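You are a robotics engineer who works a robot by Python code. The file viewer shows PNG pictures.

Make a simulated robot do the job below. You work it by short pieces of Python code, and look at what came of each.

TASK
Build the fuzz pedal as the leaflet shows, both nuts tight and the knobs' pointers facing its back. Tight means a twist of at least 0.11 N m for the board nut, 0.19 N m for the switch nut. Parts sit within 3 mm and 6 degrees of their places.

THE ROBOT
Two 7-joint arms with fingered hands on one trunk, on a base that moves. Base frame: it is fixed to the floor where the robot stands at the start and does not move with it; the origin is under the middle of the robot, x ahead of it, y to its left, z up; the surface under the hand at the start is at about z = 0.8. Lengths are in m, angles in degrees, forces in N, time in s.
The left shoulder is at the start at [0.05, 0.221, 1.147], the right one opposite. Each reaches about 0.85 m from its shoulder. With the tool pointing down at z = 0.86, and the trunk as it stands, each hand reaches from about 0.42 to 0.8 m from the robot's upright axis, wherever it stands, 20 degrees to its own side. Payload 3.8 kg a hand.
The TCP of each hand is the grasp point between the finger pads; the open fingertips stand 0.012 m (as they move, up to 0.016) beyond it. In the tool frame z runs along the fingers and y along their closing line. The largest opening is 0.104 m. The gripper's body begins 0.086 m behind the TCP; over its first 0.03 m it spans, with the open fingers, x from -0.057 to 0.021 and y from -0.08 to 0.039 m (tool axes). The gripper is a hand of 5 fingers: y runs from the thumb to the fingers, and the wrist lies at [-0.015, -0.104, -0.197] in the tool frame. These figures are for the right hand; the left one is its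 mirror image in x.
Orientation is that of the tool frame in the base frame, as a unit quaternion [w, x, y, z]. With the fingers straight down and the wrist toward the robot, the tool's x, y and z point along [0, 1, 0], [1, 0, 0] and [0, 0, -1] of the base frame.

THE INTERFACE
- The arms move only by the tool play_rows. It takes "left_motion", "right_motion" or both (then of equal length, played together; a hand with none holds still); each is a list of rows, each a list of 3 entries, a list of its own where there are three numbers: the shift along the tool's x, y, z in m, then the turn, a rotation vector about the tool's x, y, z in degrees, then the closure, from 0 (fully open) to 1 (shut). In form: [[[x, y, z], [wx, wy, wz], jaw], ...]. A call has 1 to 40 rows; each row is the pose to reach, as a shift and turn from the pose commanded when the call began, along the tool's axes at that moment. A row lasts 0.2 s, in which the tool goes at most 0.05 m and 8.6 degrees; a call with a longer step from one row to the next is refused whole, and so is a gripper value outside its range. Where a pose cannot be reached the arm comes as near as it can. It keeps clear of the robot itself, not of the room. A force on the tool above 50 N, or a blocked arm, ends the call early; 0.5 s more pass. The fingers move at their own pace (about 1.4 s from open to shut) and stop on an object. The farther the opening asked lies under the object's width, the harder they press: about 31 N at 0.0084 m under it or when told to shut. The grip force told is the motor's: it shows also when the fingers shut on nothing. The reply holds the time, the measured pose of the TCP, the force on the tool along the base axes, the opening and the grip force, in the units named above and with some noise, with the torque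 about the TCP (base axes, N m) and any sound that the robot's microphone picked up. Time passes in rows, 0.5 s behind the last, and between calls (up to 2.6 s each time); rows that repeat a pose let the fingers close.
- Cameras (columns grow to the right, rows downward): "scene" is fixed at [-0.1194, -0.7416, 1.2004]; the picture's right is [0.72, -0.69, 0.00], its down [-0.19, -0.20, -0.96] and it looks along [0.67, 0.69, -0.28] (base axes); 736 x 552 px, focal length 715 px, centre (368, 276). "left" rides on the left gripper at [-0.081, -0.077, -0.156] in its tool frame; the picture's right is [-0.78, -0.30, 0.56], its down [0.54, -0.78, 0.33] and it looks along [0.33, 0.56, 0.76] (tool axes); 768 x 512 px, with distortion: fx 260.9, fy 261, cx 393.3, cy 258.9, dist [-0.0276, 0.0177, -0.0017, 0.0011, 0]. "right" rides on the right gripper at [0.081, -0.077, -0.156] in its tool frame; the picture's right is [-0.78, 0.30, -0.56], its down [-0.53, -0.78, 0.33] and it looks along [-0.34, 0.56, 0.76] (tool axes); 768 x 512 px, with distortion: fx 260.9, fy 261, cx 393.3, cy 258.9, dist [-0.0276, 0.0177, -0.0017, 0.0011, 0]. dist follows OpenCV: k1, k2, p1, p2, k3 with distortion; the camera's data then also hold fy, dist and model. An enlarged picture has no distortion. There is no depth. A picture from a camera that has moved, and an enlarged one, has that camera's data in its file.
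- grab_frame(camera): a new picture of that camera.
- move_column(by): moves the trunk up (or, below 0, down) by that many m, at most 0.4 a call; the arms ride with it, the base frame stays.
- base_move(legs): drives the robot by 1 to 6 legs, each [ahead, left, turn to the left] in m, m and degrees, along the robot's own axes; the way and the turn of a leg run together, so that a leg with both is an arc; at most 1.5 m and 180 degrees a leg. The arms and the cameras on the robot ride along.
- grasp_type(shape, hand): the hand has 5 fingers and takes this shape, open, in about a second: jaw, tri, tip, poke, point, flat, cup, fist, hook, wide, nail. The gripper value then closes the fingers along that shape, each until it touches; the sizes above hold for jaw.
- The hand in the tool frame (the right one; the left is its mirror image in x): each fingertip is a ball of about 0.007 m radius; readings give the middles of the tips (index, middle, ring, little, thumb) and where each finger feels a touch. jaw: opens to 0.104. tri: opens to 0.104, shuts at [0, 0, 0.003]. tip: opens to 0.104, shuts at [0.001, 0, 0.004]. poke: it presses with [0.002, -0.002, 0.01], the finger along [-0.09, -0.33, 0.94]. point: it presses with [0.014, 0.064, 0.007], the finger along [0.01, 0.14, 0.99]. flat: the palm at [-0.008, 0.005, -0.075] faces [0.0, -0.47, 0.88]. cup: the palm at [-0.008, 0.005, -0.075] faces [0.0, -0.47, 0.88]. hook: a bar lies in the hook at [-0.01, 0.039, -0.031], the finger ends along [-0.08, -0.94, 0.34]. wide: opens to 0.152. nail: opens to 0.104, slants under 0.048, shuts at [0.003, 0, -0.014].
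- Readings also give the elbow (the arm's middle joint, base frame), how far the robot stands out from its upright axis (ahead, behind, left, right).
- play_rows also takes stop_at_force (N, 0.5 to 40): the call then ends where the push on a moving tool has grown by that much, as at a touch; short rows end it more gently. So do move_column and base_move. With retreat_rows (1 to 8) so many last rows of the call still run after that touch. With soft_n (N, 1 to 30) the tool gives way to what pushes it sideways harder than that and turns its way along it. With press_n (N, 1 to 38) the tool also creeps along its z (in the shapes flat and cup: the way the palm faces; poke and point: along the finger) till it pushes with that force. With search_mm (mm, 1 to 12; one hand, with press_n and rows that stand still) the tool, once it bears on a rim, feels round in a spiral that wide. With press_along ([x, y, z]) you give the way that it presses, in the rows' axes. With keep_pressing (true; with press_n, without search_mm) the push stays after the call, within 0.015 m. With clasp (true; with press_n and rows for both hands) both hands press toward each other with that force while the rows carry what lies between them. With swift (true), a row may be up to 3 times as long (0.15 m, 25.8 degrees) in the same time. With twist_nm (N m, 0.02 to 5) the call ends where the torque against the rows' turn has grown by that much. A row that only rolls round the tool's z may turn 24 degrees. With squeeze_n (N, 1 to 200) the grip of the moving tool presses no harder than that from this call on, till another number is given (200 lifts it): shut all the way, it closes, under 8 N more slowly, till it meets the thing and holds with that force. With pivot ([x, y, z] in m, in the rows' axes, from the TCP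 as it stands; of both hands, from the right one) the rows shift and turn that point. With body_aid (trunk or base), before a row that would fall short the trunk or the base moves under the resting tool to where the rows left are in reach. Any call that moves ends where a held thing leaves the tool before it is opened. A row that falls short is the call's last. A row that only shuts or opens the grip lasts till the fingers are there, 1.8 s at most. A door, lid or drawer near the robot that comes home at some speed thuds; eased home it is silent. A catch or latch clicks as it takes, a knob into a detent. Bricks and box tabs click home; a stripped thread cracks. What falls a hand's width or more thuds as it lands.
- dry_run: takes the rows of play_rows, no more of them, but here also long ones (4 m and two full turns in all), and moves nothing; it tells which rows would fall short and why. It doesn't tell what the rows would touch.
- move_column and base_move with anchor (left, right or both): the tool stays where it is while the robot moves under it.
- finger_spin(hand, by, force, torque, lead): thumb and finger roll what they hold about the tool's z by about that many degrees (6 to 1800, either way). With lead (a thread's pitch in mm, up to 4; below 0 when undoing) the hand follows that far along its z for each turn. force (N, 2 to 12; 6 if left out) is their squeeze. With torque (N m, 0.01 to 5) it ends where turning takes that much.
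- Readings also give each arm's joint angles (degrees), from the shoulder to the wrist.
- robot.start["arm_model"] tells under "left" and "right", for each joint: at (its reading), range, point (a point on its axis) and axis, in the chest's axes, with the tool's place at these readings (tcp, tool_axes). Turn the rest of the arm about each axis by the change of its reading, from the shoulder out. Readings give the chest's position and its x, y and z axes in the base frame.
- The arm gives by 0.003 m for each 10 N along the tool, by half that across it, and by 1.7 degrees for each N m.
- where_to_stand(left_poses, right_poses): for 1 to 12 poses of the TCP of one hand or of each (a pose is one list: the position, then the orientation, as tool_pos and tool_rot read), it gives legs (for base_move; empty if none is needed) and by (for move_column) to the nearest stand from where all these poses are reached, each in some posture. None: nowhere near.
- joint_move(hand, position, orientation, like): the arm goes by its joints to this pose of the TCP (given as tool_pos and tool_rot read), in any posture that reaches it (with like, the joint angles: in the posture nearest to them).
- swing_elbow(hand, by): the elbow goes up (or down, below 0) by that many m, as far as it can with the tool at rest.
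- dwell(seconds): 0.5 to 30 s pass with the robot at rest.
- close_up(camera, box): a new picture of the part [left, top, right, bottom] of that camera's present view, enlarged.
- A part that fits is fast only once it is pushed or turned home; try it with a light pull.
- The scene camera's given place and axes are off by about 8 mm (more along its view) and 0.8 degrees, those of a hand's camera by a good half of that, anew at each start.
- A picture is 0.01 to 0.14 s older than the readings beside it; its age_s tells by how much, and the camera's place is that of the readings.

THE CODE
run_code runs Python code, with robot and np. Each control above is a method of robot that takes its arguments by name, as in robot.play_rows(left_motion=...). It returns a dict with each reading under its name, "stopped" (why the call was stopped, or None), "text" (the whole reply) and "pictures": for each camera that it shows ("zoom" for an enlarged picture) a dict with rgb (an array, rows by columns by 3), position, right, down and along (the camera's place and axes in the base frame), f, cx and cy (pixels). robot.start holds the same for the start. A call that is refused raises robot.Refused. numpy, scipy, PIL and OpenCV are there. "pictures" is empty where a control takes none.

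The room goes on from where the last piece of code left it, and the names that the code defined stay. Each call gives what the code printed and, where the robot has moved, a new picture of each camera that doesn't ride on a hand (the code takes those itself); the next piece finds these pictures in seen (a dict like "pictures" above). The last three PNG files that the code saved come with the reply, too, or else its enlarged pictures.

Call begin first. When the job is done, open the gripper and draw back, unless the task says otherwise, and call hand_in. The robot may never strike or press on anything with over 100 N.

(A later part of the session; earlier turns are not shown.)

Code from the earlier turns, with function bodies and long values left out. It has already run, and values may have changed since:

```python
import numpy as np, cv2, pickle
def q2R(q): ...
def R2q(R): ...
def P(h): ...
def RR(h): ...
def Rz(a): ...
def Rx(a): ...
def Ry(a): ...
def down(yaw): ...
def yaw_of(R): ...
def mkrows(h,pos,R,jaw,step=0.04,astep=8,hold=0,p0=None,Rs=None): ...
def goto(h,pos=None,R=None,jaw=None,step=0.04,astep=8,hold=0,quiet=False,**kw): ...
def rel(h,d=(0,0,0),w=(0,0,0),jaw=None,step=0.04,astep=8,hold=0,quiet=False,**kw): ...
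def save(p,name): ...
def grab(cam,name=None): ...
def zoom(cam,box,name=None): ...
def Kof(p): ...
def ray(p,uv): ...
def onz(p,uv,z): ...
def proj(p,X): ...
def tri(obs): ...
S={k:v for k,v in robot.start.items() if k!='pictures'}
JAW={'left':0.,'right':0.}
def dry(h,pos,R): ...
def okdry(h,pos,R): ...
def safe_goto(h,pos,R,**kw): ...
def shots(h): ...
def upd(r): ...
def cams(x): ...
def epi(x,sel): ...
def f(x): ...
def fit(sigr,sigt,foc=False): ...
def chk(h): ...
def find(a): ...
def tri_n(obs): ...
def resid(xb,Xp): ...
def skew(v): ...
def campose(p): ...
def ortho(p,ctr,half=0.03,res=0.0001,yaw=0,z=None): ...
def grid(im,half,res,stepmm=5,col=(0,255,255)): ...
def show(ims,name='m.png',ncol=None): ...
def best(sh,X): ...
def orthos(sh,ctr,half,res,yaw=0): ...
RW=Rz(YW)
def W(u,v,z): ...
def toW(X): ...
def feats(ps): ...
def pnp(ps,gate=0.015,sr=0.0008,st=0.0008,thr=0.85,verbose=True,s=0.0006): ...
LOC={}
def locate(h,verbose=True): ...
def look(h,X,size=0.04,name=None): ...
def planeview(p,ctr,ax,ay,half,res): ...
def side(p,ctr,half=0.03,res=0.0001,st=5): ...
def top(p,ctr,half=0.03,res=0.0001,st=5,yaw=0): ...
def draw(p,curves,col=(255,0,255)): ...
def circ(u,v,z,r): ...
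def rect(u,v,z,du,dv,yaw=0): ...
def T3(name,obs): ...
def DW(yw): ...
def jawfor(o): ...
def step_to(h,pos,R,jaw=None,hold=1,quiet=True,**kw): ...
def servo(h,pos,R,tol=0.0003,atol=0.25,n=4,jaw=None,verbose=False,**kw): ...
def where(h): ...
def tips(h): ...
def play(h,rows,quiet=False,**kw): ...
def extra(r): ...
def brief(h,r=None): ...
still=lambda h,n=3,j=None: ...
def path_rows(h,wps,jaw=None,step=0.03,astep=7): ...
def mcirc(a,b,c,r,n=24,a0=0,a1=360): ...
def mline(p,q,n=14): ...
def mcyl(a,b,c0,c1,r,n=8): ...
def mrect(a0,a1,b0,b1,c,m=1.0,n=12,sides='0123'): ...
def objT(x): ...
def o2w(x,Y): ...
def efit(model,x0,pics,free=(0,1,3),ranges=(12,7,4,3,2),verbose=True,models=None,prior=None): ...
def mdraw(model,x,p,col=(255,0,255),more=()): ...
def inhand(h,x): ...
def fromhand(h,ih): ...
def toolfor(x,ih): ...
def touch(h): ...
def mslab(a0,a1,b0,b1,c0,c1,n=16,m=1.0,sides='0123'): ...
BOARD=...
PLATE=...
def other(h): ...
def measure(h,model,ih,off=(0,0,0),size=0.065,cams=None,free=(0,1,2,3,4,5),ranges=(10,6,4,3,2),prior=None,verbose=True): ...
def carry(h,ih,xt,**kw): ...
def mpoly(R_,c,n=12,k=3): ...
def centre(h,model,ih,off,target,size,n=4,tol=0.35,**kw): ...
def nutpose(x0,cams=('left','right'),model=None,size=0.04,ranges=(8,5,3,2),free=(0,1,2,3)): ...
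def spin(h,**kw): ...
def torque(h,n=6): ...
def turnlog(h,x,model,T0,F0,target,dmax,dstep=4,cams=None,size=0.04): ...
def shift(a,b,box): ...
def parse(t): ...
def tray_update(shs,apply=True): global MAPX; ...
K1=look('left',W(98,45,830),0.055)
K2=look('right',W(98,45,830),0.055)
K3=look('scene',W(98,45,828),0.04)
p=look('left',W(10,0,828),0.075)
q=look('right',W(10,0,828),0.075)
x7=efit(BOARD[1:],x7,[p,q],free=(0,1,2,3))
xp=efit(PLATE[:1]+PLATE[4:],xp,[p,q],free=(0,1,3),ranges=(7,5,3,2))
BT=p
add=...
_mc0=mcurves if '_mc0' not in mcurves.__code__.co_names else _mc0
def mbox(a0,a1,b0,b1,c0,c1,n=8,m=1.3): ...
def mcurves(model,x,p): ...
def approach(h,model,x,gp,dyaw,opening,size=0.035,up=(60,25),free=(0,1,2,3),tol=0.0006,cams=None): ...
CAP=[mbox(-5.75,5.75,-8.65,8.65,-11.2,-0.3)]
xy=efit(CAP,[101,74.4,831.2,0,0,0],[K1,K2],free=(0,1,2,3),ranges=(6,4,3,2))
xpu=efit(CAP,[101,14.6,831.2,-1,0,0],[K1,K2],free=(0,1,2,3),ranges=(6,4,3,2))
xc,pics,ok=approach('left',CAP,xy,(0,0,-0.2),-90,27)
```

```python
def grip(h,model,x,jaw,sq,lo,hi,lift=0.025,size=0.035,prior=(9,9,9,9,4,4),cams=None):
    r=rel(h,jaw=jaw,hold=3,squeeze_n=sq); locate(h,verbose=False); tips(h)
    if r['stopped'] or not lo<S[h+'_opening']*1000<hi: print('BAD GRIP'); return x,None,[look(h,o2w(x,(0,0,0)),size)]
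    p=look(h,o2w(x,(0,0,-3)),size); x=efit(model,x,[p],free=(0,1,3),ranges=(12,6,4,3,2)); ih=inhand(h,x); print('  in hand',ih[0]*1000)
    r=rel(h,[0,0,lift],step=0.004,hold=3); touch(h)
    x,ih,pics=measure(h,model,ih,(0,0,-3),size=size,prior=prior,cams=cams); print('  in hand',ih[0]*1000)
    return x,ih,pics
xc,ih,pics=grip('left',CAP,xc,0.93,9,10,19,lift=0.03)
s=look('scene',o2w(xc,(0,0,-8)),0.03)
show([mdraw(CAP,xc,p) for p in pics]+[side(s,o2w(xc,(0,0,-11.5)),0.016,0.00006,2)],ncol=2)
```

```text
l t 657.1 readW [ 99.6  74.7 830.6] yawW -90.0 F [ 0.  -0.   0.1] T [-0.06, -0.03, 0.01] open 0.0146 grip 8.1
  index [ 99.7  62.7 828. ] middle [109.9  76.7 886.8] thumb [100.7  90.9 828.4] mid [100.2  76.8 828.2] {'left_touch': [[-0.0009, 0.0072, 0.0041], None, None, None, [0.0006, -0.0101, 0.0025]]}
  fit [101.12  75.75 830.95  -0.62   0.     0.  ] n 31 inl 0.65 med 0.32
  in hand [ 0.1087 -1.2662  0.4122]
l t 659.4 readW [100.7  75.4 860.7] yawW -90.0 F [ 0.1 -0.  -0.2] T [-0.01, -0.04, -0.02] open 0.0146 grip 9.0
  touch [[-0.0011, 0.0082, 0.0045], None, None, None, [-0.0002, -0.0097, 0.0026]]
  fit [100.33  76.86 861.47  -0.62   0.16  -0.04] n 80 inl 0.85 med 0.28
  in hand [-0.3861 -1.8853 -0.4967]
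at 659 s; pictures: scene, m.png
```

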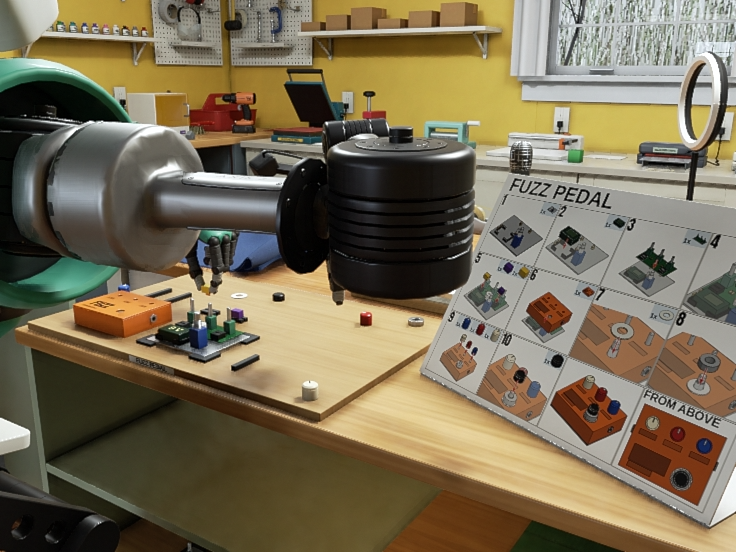

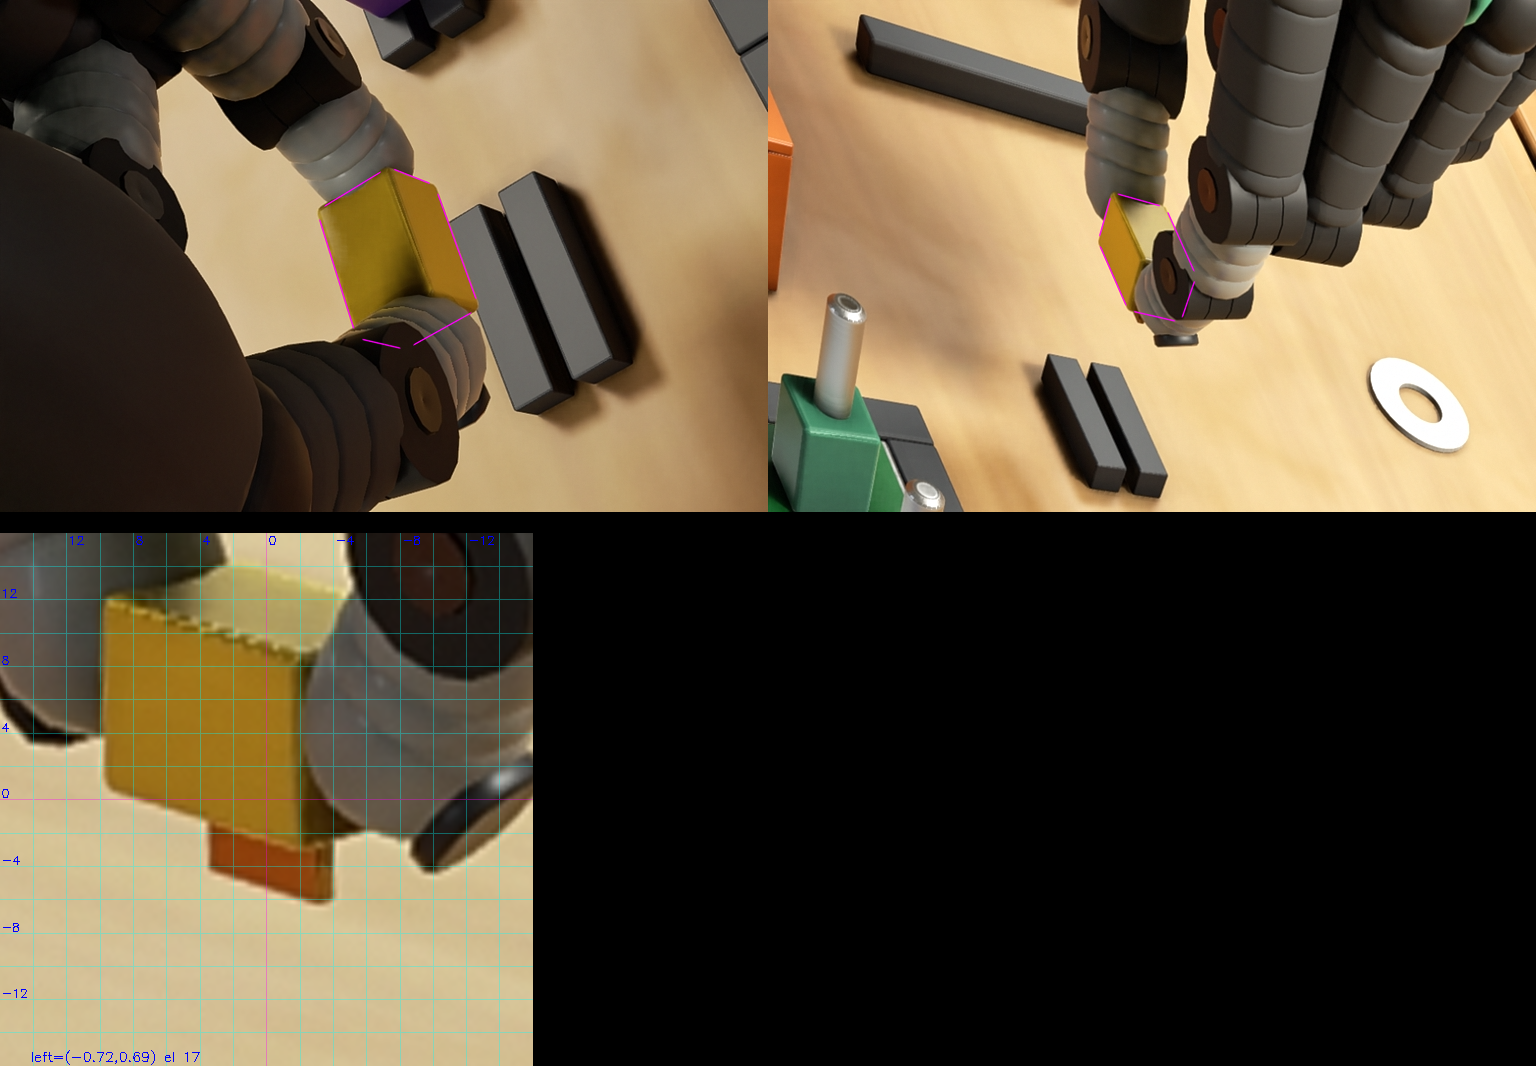

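```python
SOCK=[mslab(-7.85,7.85,-7.85,7.85,-7.6,0,n=8,m=1.3)]
def sockpose(b,pics):
    x=np.r_[toW(o2w(x7,[0,b,7.8])),x7[3],0,0]; return efit(SOCK,x,pics,free=(0,1),ranges=(6,4,3,2))
rel('left',[0,0,0.04],step=0.012,quiet=True)
r=safe_goto('left',W(5.8,33.8,900),DW(-90),step=0.015,quiet=True); assert r and not r['stopped']
r=goto('left',W(5.8,33.8,866),DW(-90),step=0.008,stop_at_force=2.5,hold=2); assert not r['stopped']
xc,ih,pics=measure('left',CAP,ih,(0,0,-15),size=0.04,prior=(9,9,9,9,4,4))
xs1=sockpose(36.5,[BT]); xs2=sockpose(36.5,pics[:1]); print(toW(o2w(x7,[0,36.5,7.8])))
show([mdraw(CAP,xc,p,more=[o2w(xs1,c) for c in mcurves(SOCK,xs1,p)]) for p in pics])
```

```text
l t 664.4 readW [  7.7  32.7 864.2] yawW -90.0 F [-0.2 -0.  -0.2] T [0.01, -0.03, 0.0] open 0.0154 grip 8.7
  fit [  6.85  33.7  865.32  -0.76  -0.34   0.25] n 64 inl 0.91 med 0.27
  fit [  5.47  35.5  832.7   -0.37   0.     0.  ] n 32 inl 0.66 med 0.44
  fit [  4.96  35.84 832.7   -0.37   0.     0.  ] n 26 inl 0.92 med 0.43
[  5.3941  35.6234 832.6974]
at 664 s; pictures: scene, m.png
```

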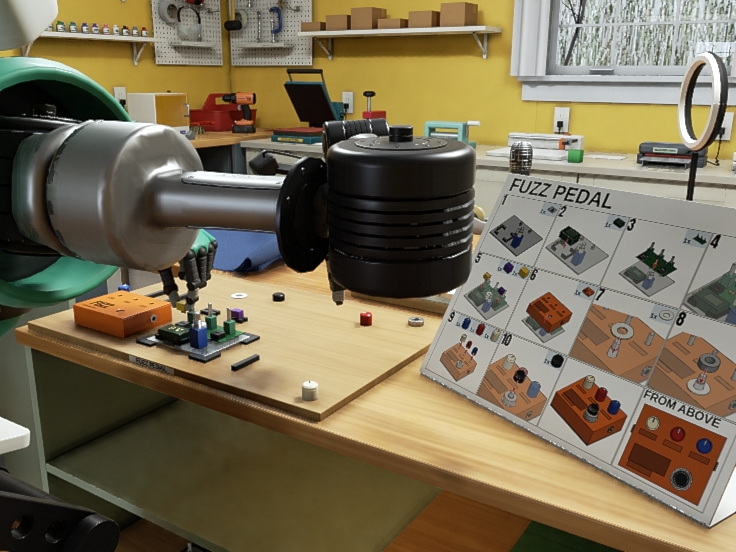

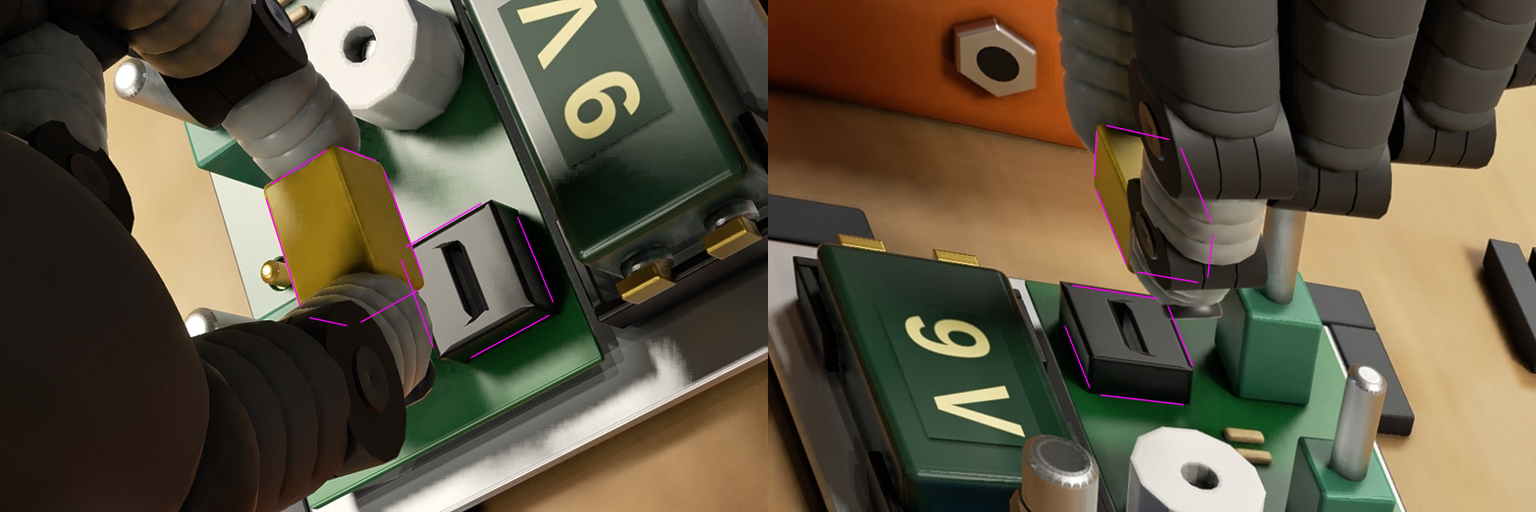

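```python
xs=efit(SOCK,xs1,pics,free=(0,1,2),ranges=(6,4,3,2))
xc,ih,pics=centre('left',CAP,ih,(0,0,-16.3),(xs[0],xs[1],xs[2]+1.5),0.04,tol=0.3,prior=(9,9,9,9,3,3))
r=rel('left',[0,0,-0.008],step=0.0007,stop_at_force=3,hold=2)
xc,ih,pics=measure('left',CAP,ih,(0,0,-10),size=0.04,prior=(9,9,9,9,4,4)); where('left'); print(toW(o2w(xc,(0,0,-11.4))),xs)
show([mdraw(CAP,xc,pics[0]),pics[1]['rgb']])
```

```text
fit [  5.03  35.85 832.76  -0.37   0.     0.  ] n 55 inl 0.67 med 0.62
  fit [  6.91  33.64 865.19  -0.67  -0.43   0.26] n 61 inl 0.87 med 0.23
   err [ -1.81   2.33 -14.62]
  fit [  5.46  36.95 850.37  -1.39  -1.75   1.47] n 62 inl 0.87 med 0.41
   err [-0.02 -0.61  0.18]
  fit [  5.03  36.46 850.92  -1.17  -1.97   0.97] n 63 inl 0.86 med 0.38
   err [ 0.28 -0.05 -0.37]
l t 670.5 readW [  7.   33.7 843.7] yawW -90.0 F [ 0.6 -0.3  3.1] T [-0.02, 0.03, 0.03] open 0.0157 grip 9.3
   > heard: snap
   > stopped in row 14 (left hand): the force on the tool changed by as much as was asked; the commanded pose now lies on the row's line, as far along as the tool got
  fit [  5.41  35.65 844.65   0.42   2.05   1.77] n 66 inl 0.82 med 0.40
l W [  5.65  34.53 843.95] yawW -89.97 tilt [0.3  0.07] read [  7.   33.7 843.7] F [ 0.6 -0.3  3.1] open 0.0157 grip 9.3
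[  5.0604  36.0616 833.2662] [  5.0276  35.8457 832.7644  -0.3711   0.       0.    ]
at 671 s; pictures: scene, m.png
```

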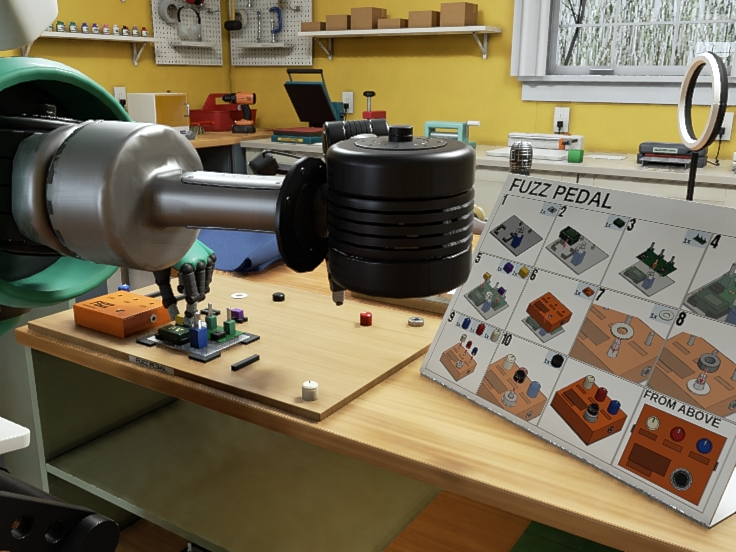

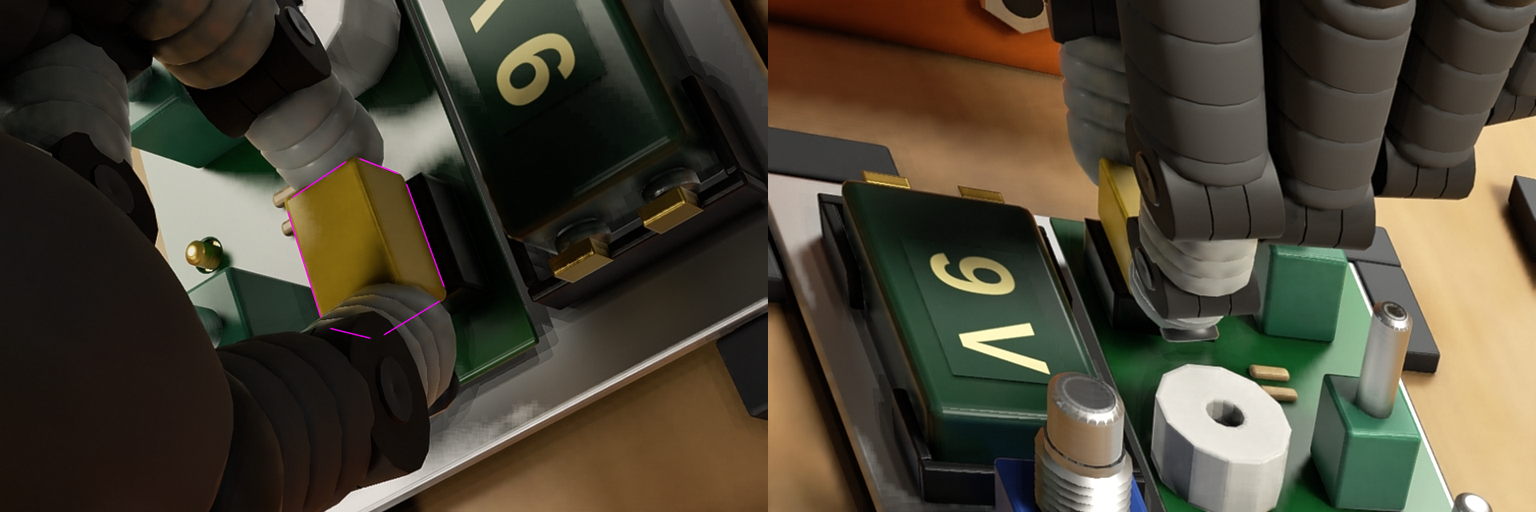

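```python
r=play('left',still('left',8),press_n=6)
xc,ih,pics=measure('left',CAP,ih,(0,0,-10),size=0.04,prior=(9,9,9,9,4,4)); where('left'); XY=xc
rel('left',[0,0,0.0008],hold=1)
r=rel('left',RW@[0,0.001,0],jaw=jawfor(22),hold=2); touch('left')
r=rel('left',[0,0,0.06],step=0.008,quiet=True)
xpu2=xpu.copy()
safe_goto('left',W(101,15,900),DW(-90),quiet=True)
xc,pics,ok=approach('left',CAP,xpu2,(0,0,-0.2),-90,27); print(ok)
if ok: xc,ih,pics=grip('left',CAP,xc,0.93,9,10,19,lift=0.03)
show([mdraw(CAP,xc,p) for p in pics])
```

```text
l t 672.5 readW [  6.3  34.  843.7] yawW -89.9 F [1.1 1.9 5. ] T [0.01, 0.01, 0.0] open 0.0164 grip 8.5
  fit [  5.    35.8  845.38   0.84   2.06   1.23] n 60 inl 0.85 med 0.21
l W [  5.87  34.15 842.99] yawW -89.97 tilt [0.34 0.02] read [  6.3  34.  843.7] F [1.1 1.9 5. ] open 0.0164 grip 8.5
l t 672.9 readW [  6.2  33.8 843.9] yawW -89.9 F [1.2 2.9 6.4] T [0.05, 0.06, 0.01] open 0.0164 grip 9.4
l t 674.0 readW [  4.1  35.8 841.4] yawW -90.0 F [-0.1 -0.3  1. ] T [0.0, 0.05, -0.03] open 0.0225 grip 0.0
  touch [[-0.0015, 0.0088, 0.0026], None, None, None, None]
  fit [101.06  14.79 830.95   0.49   0.     0.  ] n 92 inl 0.70 med 0.46
l W [100.78  14.55 831.19] yawW -89.55 tilt [-0.12 -0.23] read [101.3  15.6 831.1] F [ 0.8  0.4 -0.1] open 0.0297 grip 0.1
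  fit [101.12  14.51 830.95   0.77   0.     0.  ] n 48 inl 0.77 med 0.55
  index [101.   -6.4 828.2] middle [109.3  18.1 878.3] thumb [100.6  36.6 829. ] mid [100.8  15.1 828.6] {}
True
l t 682.4 readW [101.3  15.2 831.2] yawW -89.6 F [-0.  -0.2  0.2] T [-0.01, 0.01, 0.02] open 0.0126 grip 8.6
  index [101.1   1.  827.7] middle [109.8  17.4 887.8] thumb [101.1  28.8 828.3] mid [101.1  14.9 828. ] {'left_touch': [[-0.0011, 0.0084, 0.0036], None, None, None, [0.0003, -0.009, 0.0029]]}
  fit [101.15  14.95 830.95  -0.23   0.     0.  ] n 28 inl 0.64 med 0.58
  in hand [ 0.3357 -0.6601  0.2531]
l t 684.7 readW [101.   15.  860.6] yawW -89.6 F [ 0.  -0.1 -0.4] T [-0.03, 0.01, 0.0] open 0.0127 grip 9.1
  touch [[0.0001, 0.0085, 0.0036], None, None, None, [-0.0001, -0.0087, 0.0028]]
  fit [101.47  15.21 860.66  -0.89  -0.33   0.61] n 72 inl 0.88 med 0.29
  in hand [ 0.2738 -0.9631 -0.0845]
at 685 s; pictures: scene, m.png
```

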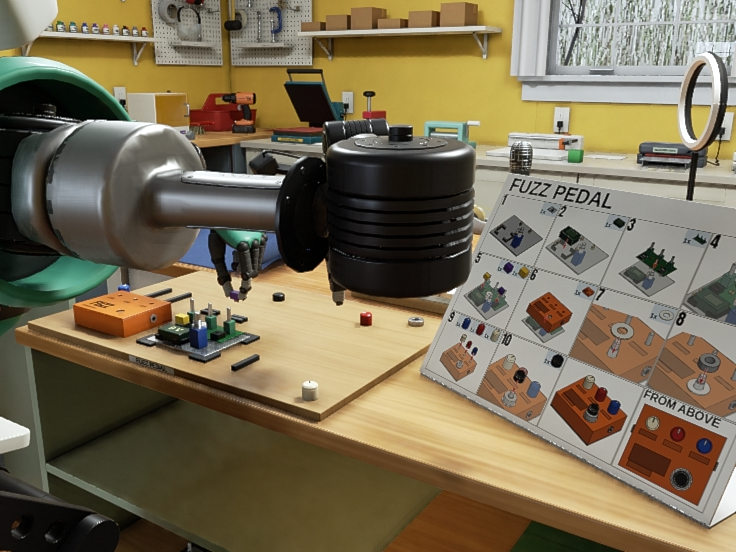

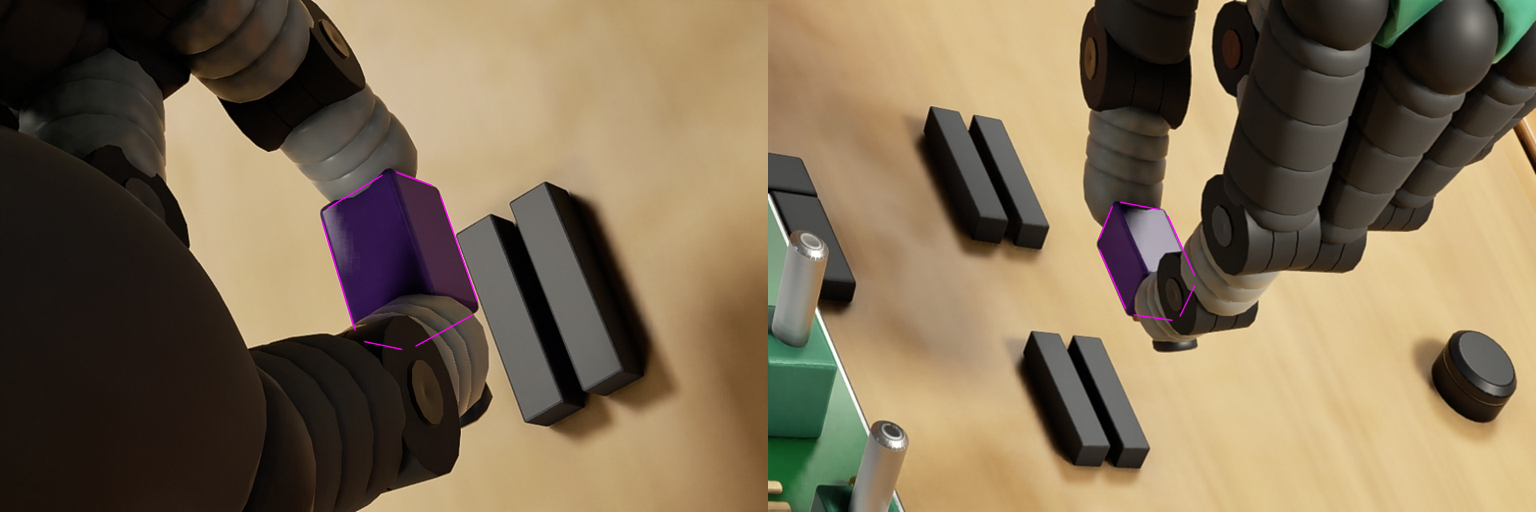

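```python
rel('left',[0,0,0.04],step=0.012,quiet=True)
r=safe_goto('left',W(4.6,-38.4,900),DW(-90),step=0.015,quiet=True); assert r and not r['stopped']
r=goto('left',W(4.6,-38.4,868),DW(-90),step=0.008,stop_at_force=2.5,hold=2); assert not r['stopped']
xc,ih,pics=measure('left',CAP,ih,(0,0,-18),size=0.045,prior=(9,9,9,9,4,4))
xs=efit(SOCK,np.r_[toW(o2w(x7,[0,-36.5,7.8])),x7[3],0,0],pics,free=(0,1,2),ranges=(8,6,4,3,2)); print(toW(o2w(x7,[0,-36.5,7.8])))
xsl=efit(SOCK,xs,pics[:1],free=(0,1),ranges=(6,4,3,2))
show([mdraw(CAP,xc,p,more=[o2w(xs,c) for c in mcurves(SOCK,xs,p)]) for p in pics])
```

```text
l t 689.8 readW [  6.3 -39.5 867.5] yawW -90.4 F [-0.5 -0.2  0.1] T [-0.01, -0.04, 0.0] open 0.0117 grip 8.7
  fit [  5.33 -38.13 868.64  -0.84   1.27   0.63] n 53 inl 0.96 med 0.21
  fit [  4.42 -38.33 832.69  -0.37   0.     0.  ] n 53 inl 0.81 med 0.40
[  4.9213 -37.375  832.6974]
  fit [  4.57 -38.32 832.69  -0.37   0.     0.  ] n 26 inl 0.96 med 0.17
at 690 s; pictures: scene, m.png
```

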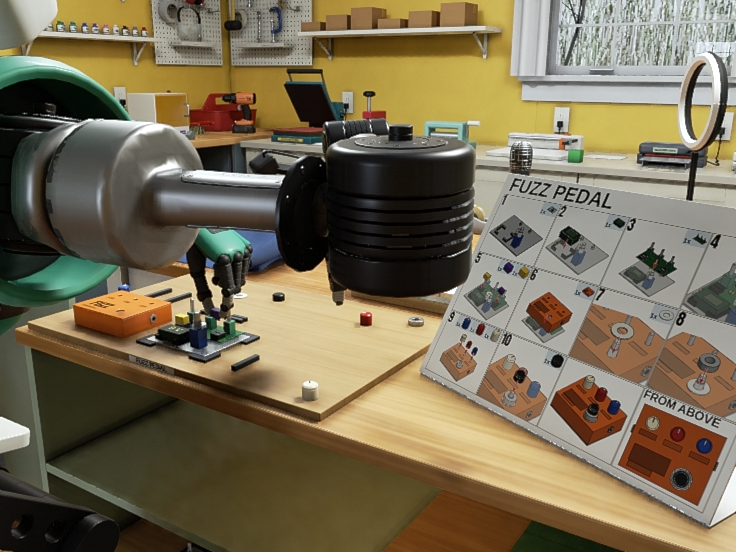

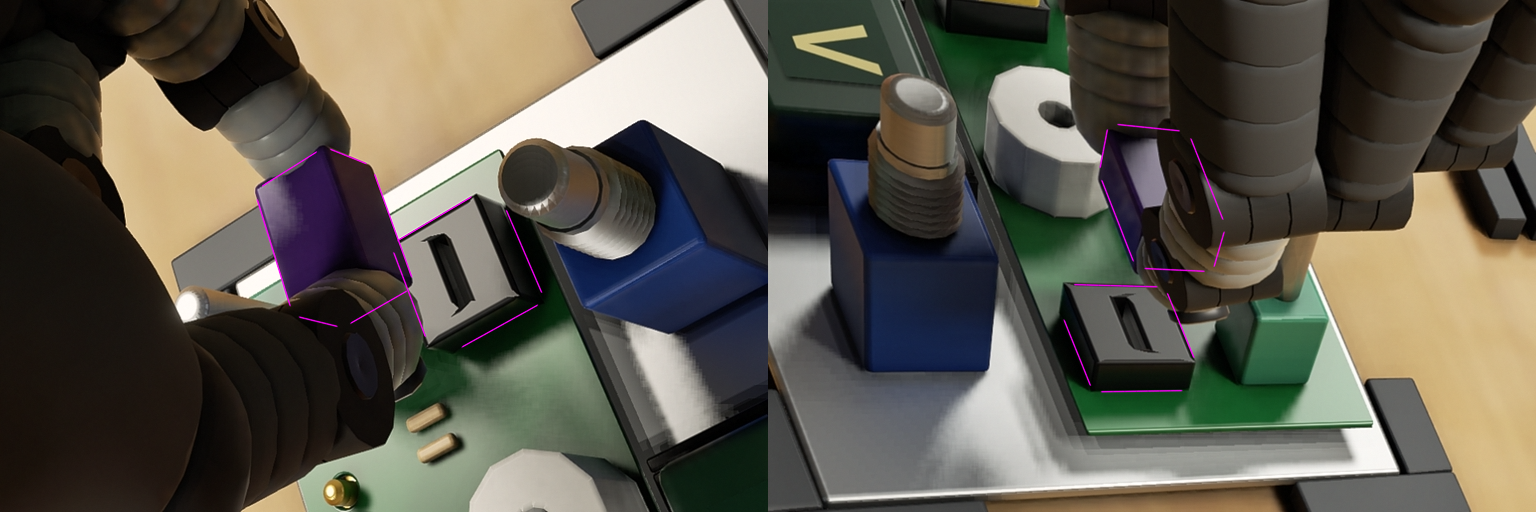

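```python
xc,ih,pics=centre('left',CAP,ih,(0,0,-16.3),(4.5,-38.2,834.2),0.04,tol=0.3,prior=(9,9,9,9,3,3))
r=rel('left',[0,0,-0.008],step=0.0007,stop_at_force=3.5,hold=2)
xc,ih,pics=measure('left',CAP,ih,(0,0,-10),size=0.04,prior=(9,9,9,9,4,4)); where('left'); print(toW(o2w(xc,(0,0,-11.4))),xs); touch('left')
s=look('scene',o2w(xc,(0,0,-10)),0.03)
show([mdraw(CAP,xc,pics[0]),s['rgb']])
```

```text
fit [  4.61 -36.61 869.77  -5.49  -6.81  -0.49] n 57 inl 0.75 med 0.43
   err [ -0.25   0.34 -19.39]
  fit [  3.8  -36.71 850.01  -7.49  -8.92   2.4 ] n 49 inl 0.82 med 0.50
   err [1.38 1.03 0.28]
  fit [  4.37 -34.89 851.02  -8.01 -11.48   2.15] n 53 inl 0.79 med 0.48
   err [ 0.75 -0.07 -0.86]
  fit [  4.44 -36.03 851.3   -3.42   0.     2.53] n 57 inl 0.79 med 0.47
   err [ 0.78 -2.17 -0.82]
  fit [  4.16 -35.55 851.6   -4.88  -2.37   1.37] n 61 inl 0.87 med 0.38
   err [ 0.73 -1.97 -1.12]
l t 697.8 readW [  5.2 -38.7 844.4] yawW -90.6 F [-1.7 -0.6  2.5] T [0.03, 0.0, 0.0] open 0.0137 grip 8.7
   > heard: snap
   > stopped in row 10 (left hand): the force on the tool changed by as much as was asked; the commanded pose now lies on the row's line, as far along as the tool got
  fit [  3.08 -35.76 847.73  -0.25  -3.11  -1.73] n 59 inl 0.83 med 0.35
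l W [  5.55 -39.22 844.21] yawW -90.47 tilt [-0.03  0.35] read [  5.2 -38.7 844.4] F [-1.7 -0.6  2.5] open 0.0137 grip 8.7
[  3.419  -36.3791 836.3552] [  4.4161 -38.3304 832.6865  -0.3711   0.       0.    ]
  touch [[-0.0011, 0.0076, 0.0046], None, None, None, [-0.0009, -0.0096, 0.0024]]
at 698 s; pictures: scene, m.png
```

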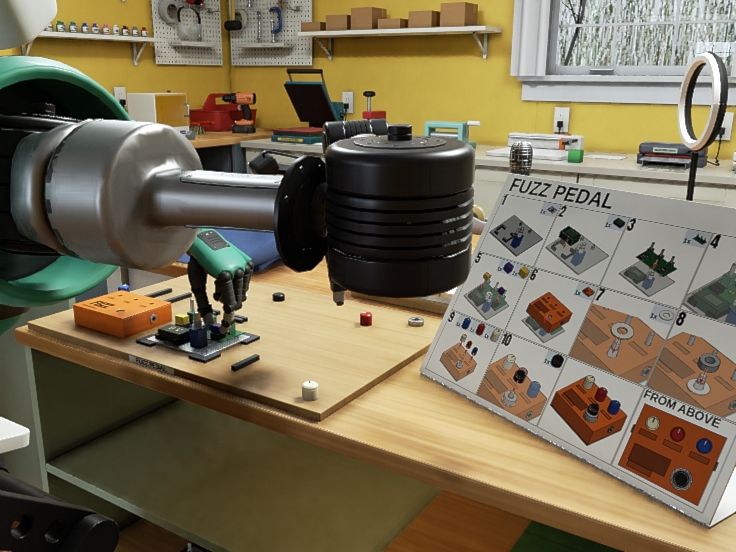

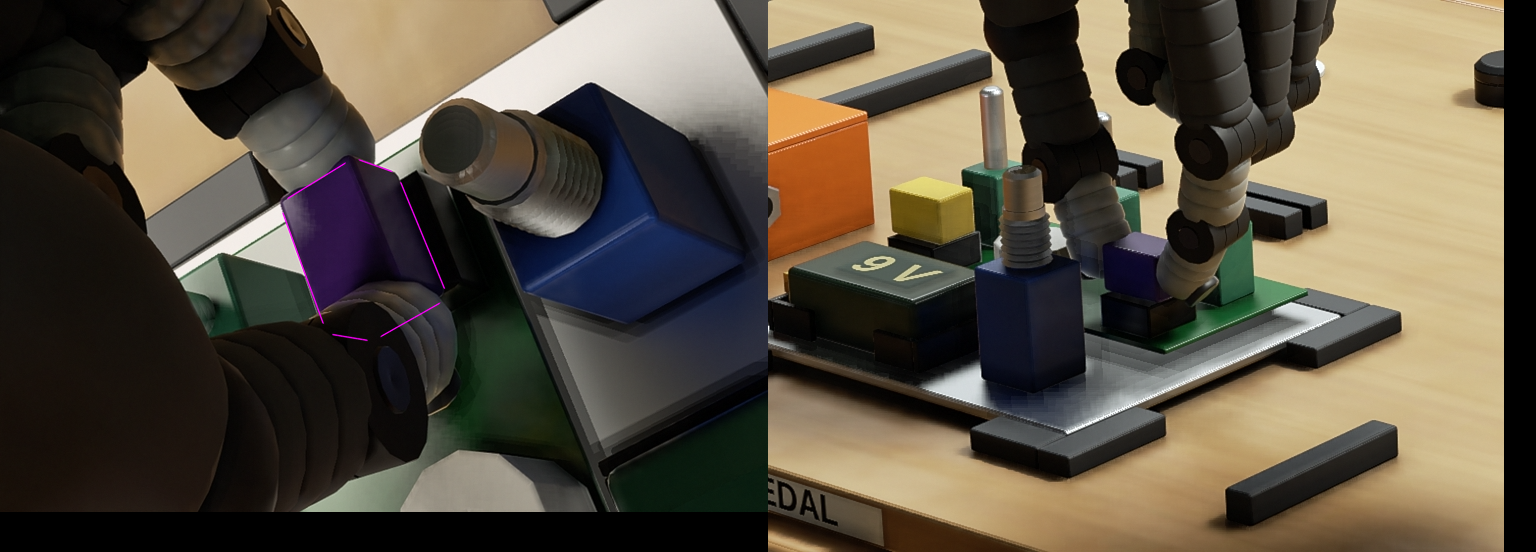

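```python
r=rel('left',RW@[-0.0004,0,-0.0015],step=0.0004,stop_at_force=3.5,hold=1)
rel('left',[0,0,0.0012],hold=1)
r=rel('left',jaw=jawfor(22),hold=2); touch('left')
r=rel('left',[0,0,0.065],step=0.008,quiet=True)
safe_goto('left',W(70,100,935),DW(-30),hold=2,quiet=True)
locate('left'); locate('right')
p=look('left',W(5,0,835),0.085); q=look('right',W(5,0,835),0.075); s=look('scene',W(5,0,835),0.05)
x7=efit(BOARD[1:],x7,[p,q],free=(0,1,2,3)); xp=efit(PLATE[:1]+PLATE[4:],xp,[p,q],free=(0,1,3),ranges=(7,5,3,2))
c1=efit(CAP,[5.2,35.8,844.6,0,0,0],[p,q,s],free=(0,1,2,3,4,5),ranges=(6,4,3,2),prior=(9,9,9,9,4,4)); c2=efit(CAP,[4.5,-38,844.6,0,0,0],[p,q,s],free=(0,1,2,3,4,5),ranges=(6,4,3,2),prior=(9,9,9,9,4,4))
show([p['rgb'],q['rgb'],s['rgb']],ncol=2)
```

```text
l t 698.9 readW [  5.2 -38.7 843.9] yawW -90.5 F [-1.6 -0.7  4.1] T [-0.01, -0.01, -0.02] open 0.0138 grip 9.0
l t 699.4 readW [  5.5 -38.5 844.2] yawW -90.5 F [-2.6 -0.7  2.1] T [-0.01, -0.01, 0.0] open 0.0138 grip 9.1
l t 701.1 readW [  7.1 -38.9 842.9] yawW -90.4 F [-0.7 -0.4  0.5] T [0.02, 0.02, 0.0] open 0.0213 grip 0.0
  touch None
  pnp 315 near 98 of 528 rot [ 0.03 -0.07  0.06] shift [ 0.47  1.39 -0.13] sd [0.09 0.16 0.13]
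  tool W [ 70.3   99.13 933.21] yawW -29.99 tilt [ 0.07 -0.34]  reading W [ 69.1  99.4 932.6]
  pnp 187 near 38 of 440 rot [ 0.03  0.   -0.04] shift [-0.38 -0.05 -0.17] sd [0.17 0.21 0.18]
  tool W [  23.34 -237.03  926.98] yawW 39.67 tilt [ 0.47 -0.12]  reading W [  24.  -237.9  925.7]
  fit [  5.09  -1.07 825.71   0.11   0.     0.  ] n 276 inl 0.75 med 0.56
  fit [  1.66  -0.71 817.45  -0.2    0.     0.  ] n 115 inl 0.68 med 0.64
  fit [  5.25  35.41 844.93   1.     3.18   1.67] n 146 inl 0.88 med 0.49
  fit [  5.1  -38.21 845.13   1.3    1.86   0.57] n 148 inl 0.71 med 0.58
at 705 s; pictures: scene, m.png
```

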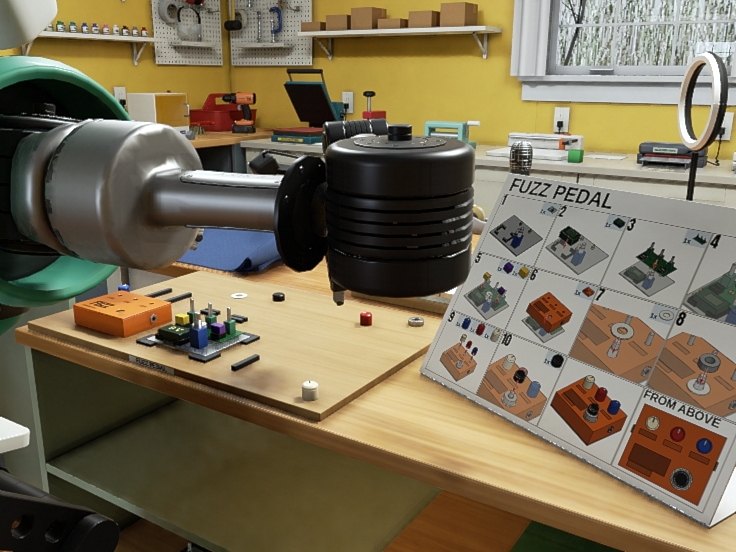

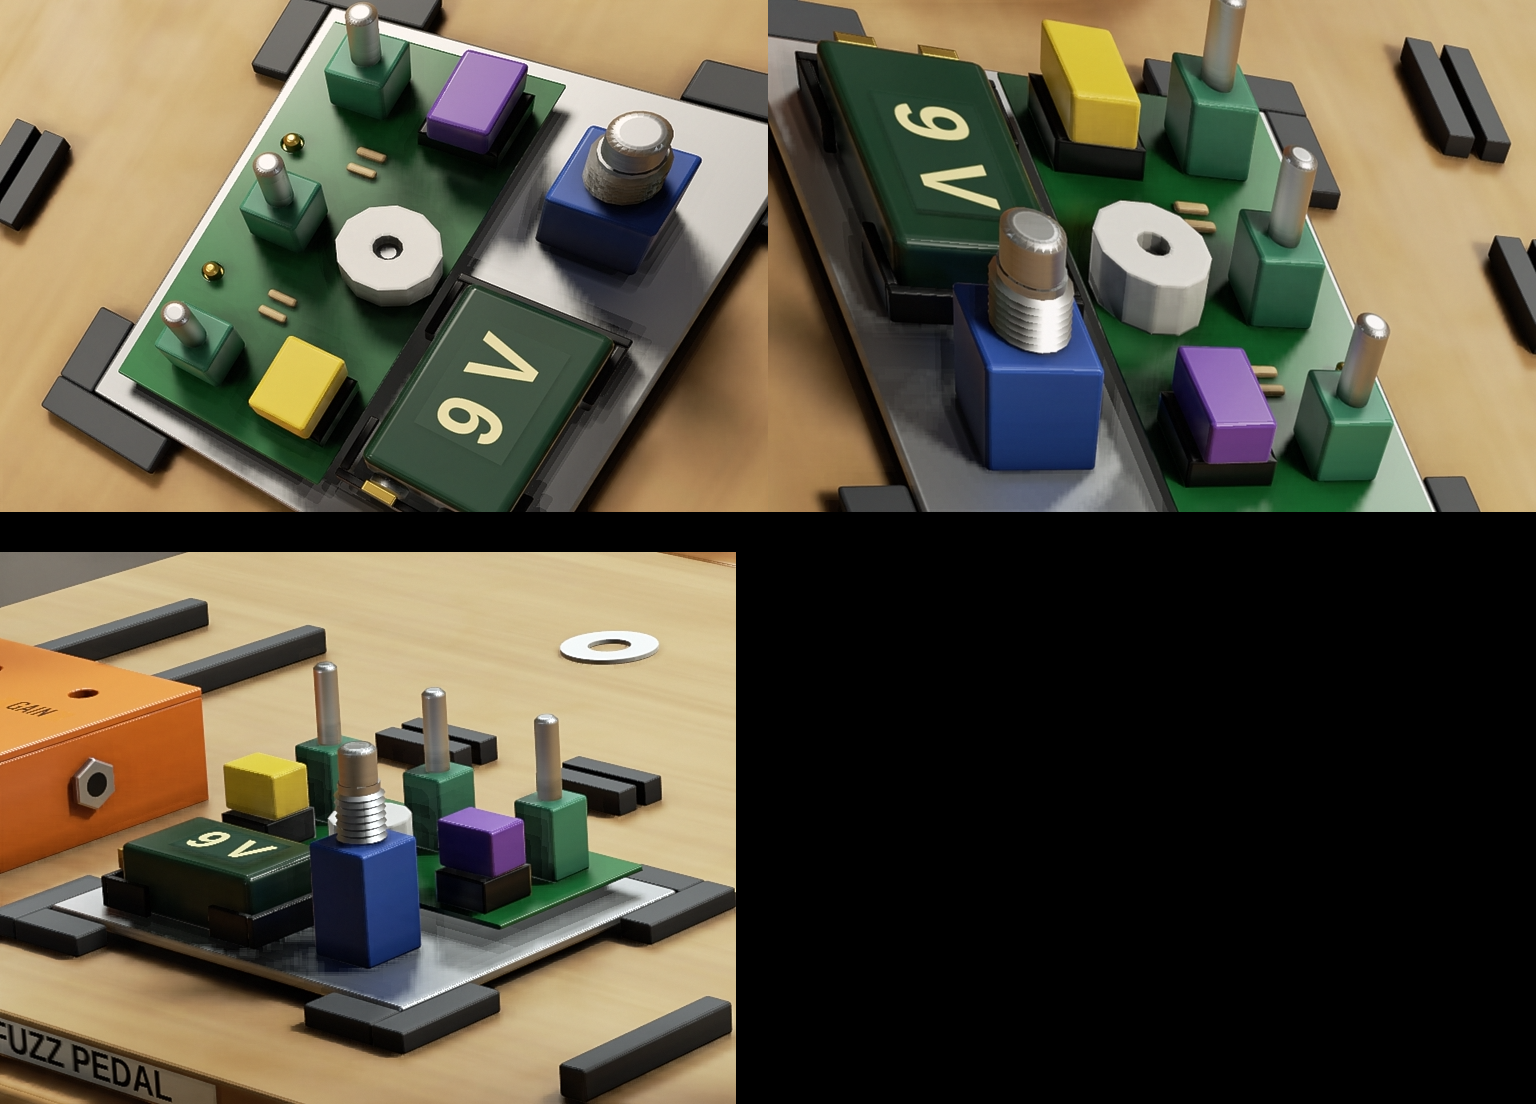

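```python
PQ=(p,q)
ENC=[mbox(-46.55,46.55,-59.5,59.5,-30.3,0,n=16,m=2)]+[mcirc(25.65,b,0,4.0,n=16) for b in (-37.7,0,37.7)]+[mcirc(-25.9,-27.7,0,6.7)]
e1=look('left',W(-4,159,835),0.1)
upd(robot.grasp_type(shape='tri',hand='left')); JAW['left']=0
r=safe_goto('left',W(-4,159,920),DW(0),hold=2); assert r
locate('left'); locate('right'); tips('left')
e2=look('left',W(-4,150,835),0.085); e3=look('right',W(-4,159,835),0.085)
xe=efit(ENC,[-4,159.2,843.8,0.3,0,0],[e1,e2,e3],free=(0,1,2,3))
rows=path_rows('left',[(W(-4,159,838),0),(W(-4,159,905),0),(W(1.7,-0.7,905),0),(W(1.7,-0.7,842),0)],step=0.045,astep=8)
print(len(rows),robot.dry_run(left_motion=rows)['text'])
show([mdraw(ENC,xe,e1),mdraw(ENC,xe,e2)])
```

```text
l t 707.8 readW [ -3.5 159.2 919.9] yawW 0.3 F [-0.6  0.6  0.1] T [-0.03, -0.02, 0.04] open 0.1035 grip 0.0
  pnp 299 near 52 of 528 rot [ 0.09 -0.03  0.  ] shift [-0.87  0.25 -0.9 ] sd [0.1  0.12 0.24]
  tool W [ -2.66 159.43 919.88] yawW 0.15 tilt [-0.07  0.19]  reading W [ -3.5 159.2 919.9]
  pnp 181 near 39 of 433 rot [ 0.04  0.06 -0.01] shift [0.52 0.06 0.41] sd [0.18 0.21 0.18]
  tool W [  23.75 -237.49  926.49] yawW 39.69 tilt [ 0.44 -0.1 ]  reading W [  24.9 -238.   925.8]
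  index [ 55.6 151.4 916.9] middle [ 56.7 167.9 914.9] thumb [-61.9 159.2 918. ] mid [ -3.2 155.3 917.4] {}
  fit [ -4.57 158.76 844.89  -0.21   0.     0.  ] n 279 inl 0.85 med 0.48
10 every row is in reach
left fingertips at the last pose, as now bent (base frame): [[0.445, 0.159, 0.84], [0.442, 0.177, 0.839], [0.374, 0.177, 0.898], [0.37, 0.188, 0.905], [0.329, 0.14, 0.842]]
at 708 s; pictures: scene, m.png
```

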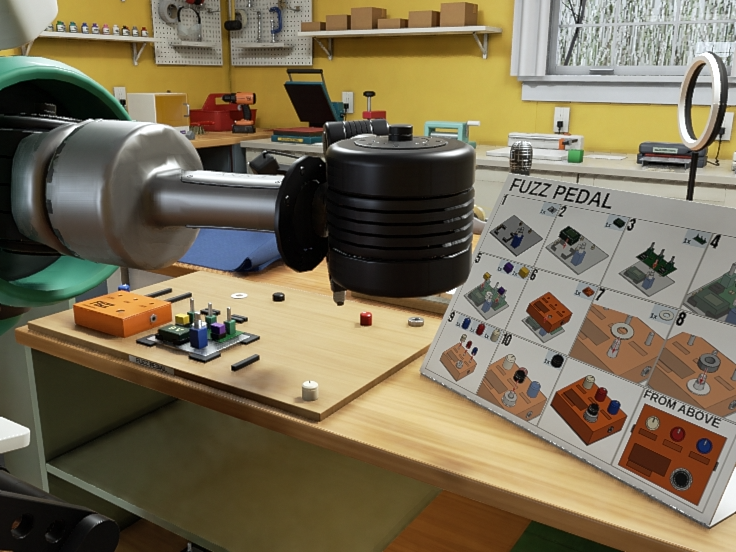

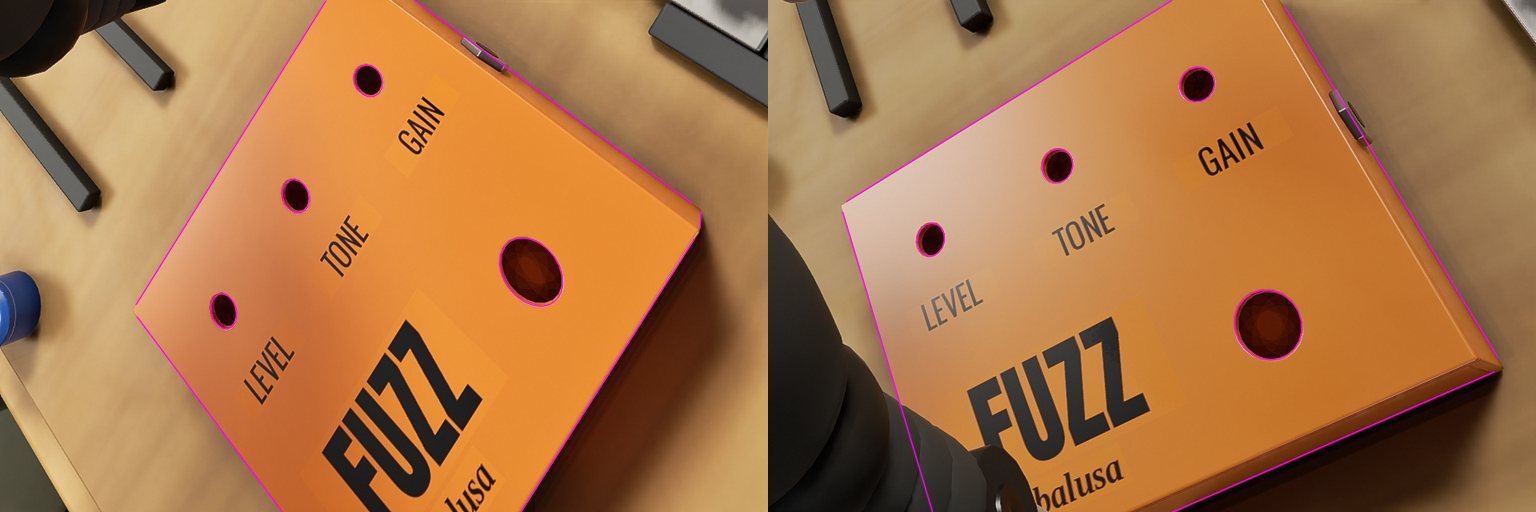

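```python
G=o2w(xe,(0,0,-7))
step_to('left',G+[0,0,0.028],DW(xe[3]),step=0.02,hold=2); locate('left')
e2=look('left',W(-4,150,835),0.085); xe2=efit(ENC,xe,[e2],free=(0,1,3))
assert np.linalg.norm(xe2[:2]-xe[:2])<1.5
G=o2w(xe2,(0,0,-7))
r=step_to('left',G,DW(xe2[3]),step=0.004,hold=2,stop_at_force=3); locate('left'); tips('left')
e2=look('left',W(-4,150,835),0.085); xe2=efit(ENC,xe2,[e2],free=(0,1,3))
s=look('scene',G,0.09)
show([mdraw(ENC,xe2,e2),s['rgb']])
```

```text
pnp 200 near 20 of 395 rot [0.05 0.05 0.03] shift [-0.91  0.49 -0.93] sd [0.13 0.11 0.37]
  tool W [ -5.87 158.35 866.96] yawW 0.03 tilt [-0.19  0.24]  reading W [ -6.5 159.1 866.7]
  fit [ -4.79 158.68 844.89  -0.17   0.     0.  ] n 114 inl 0.72 med 0.54
  pnp 163 near 22 of 352 rot [ 0.08 -0.08  0.03] shift [-0.92  0.29 -0.15] sd [0.12 0.09 0.51]
  tool W [ -4.59 158.36 838.57] yawW -0.47 tilt [ 0.22 -0.27]  reading W [ -5.7 158.8 837.3]
  index [ 53.6 149.7 835.9] middle [ 54.9 166.2 833.9] thumb [-63.8 158.7 836.3] mid [ -5.1 154.2 836.1] {}
  fit [ -4.89 158.65 844.89  -0.14   0.     0.  ] n 100 inl 0.82 med 0.47
at 711 s; pictures: scene, m.png
```

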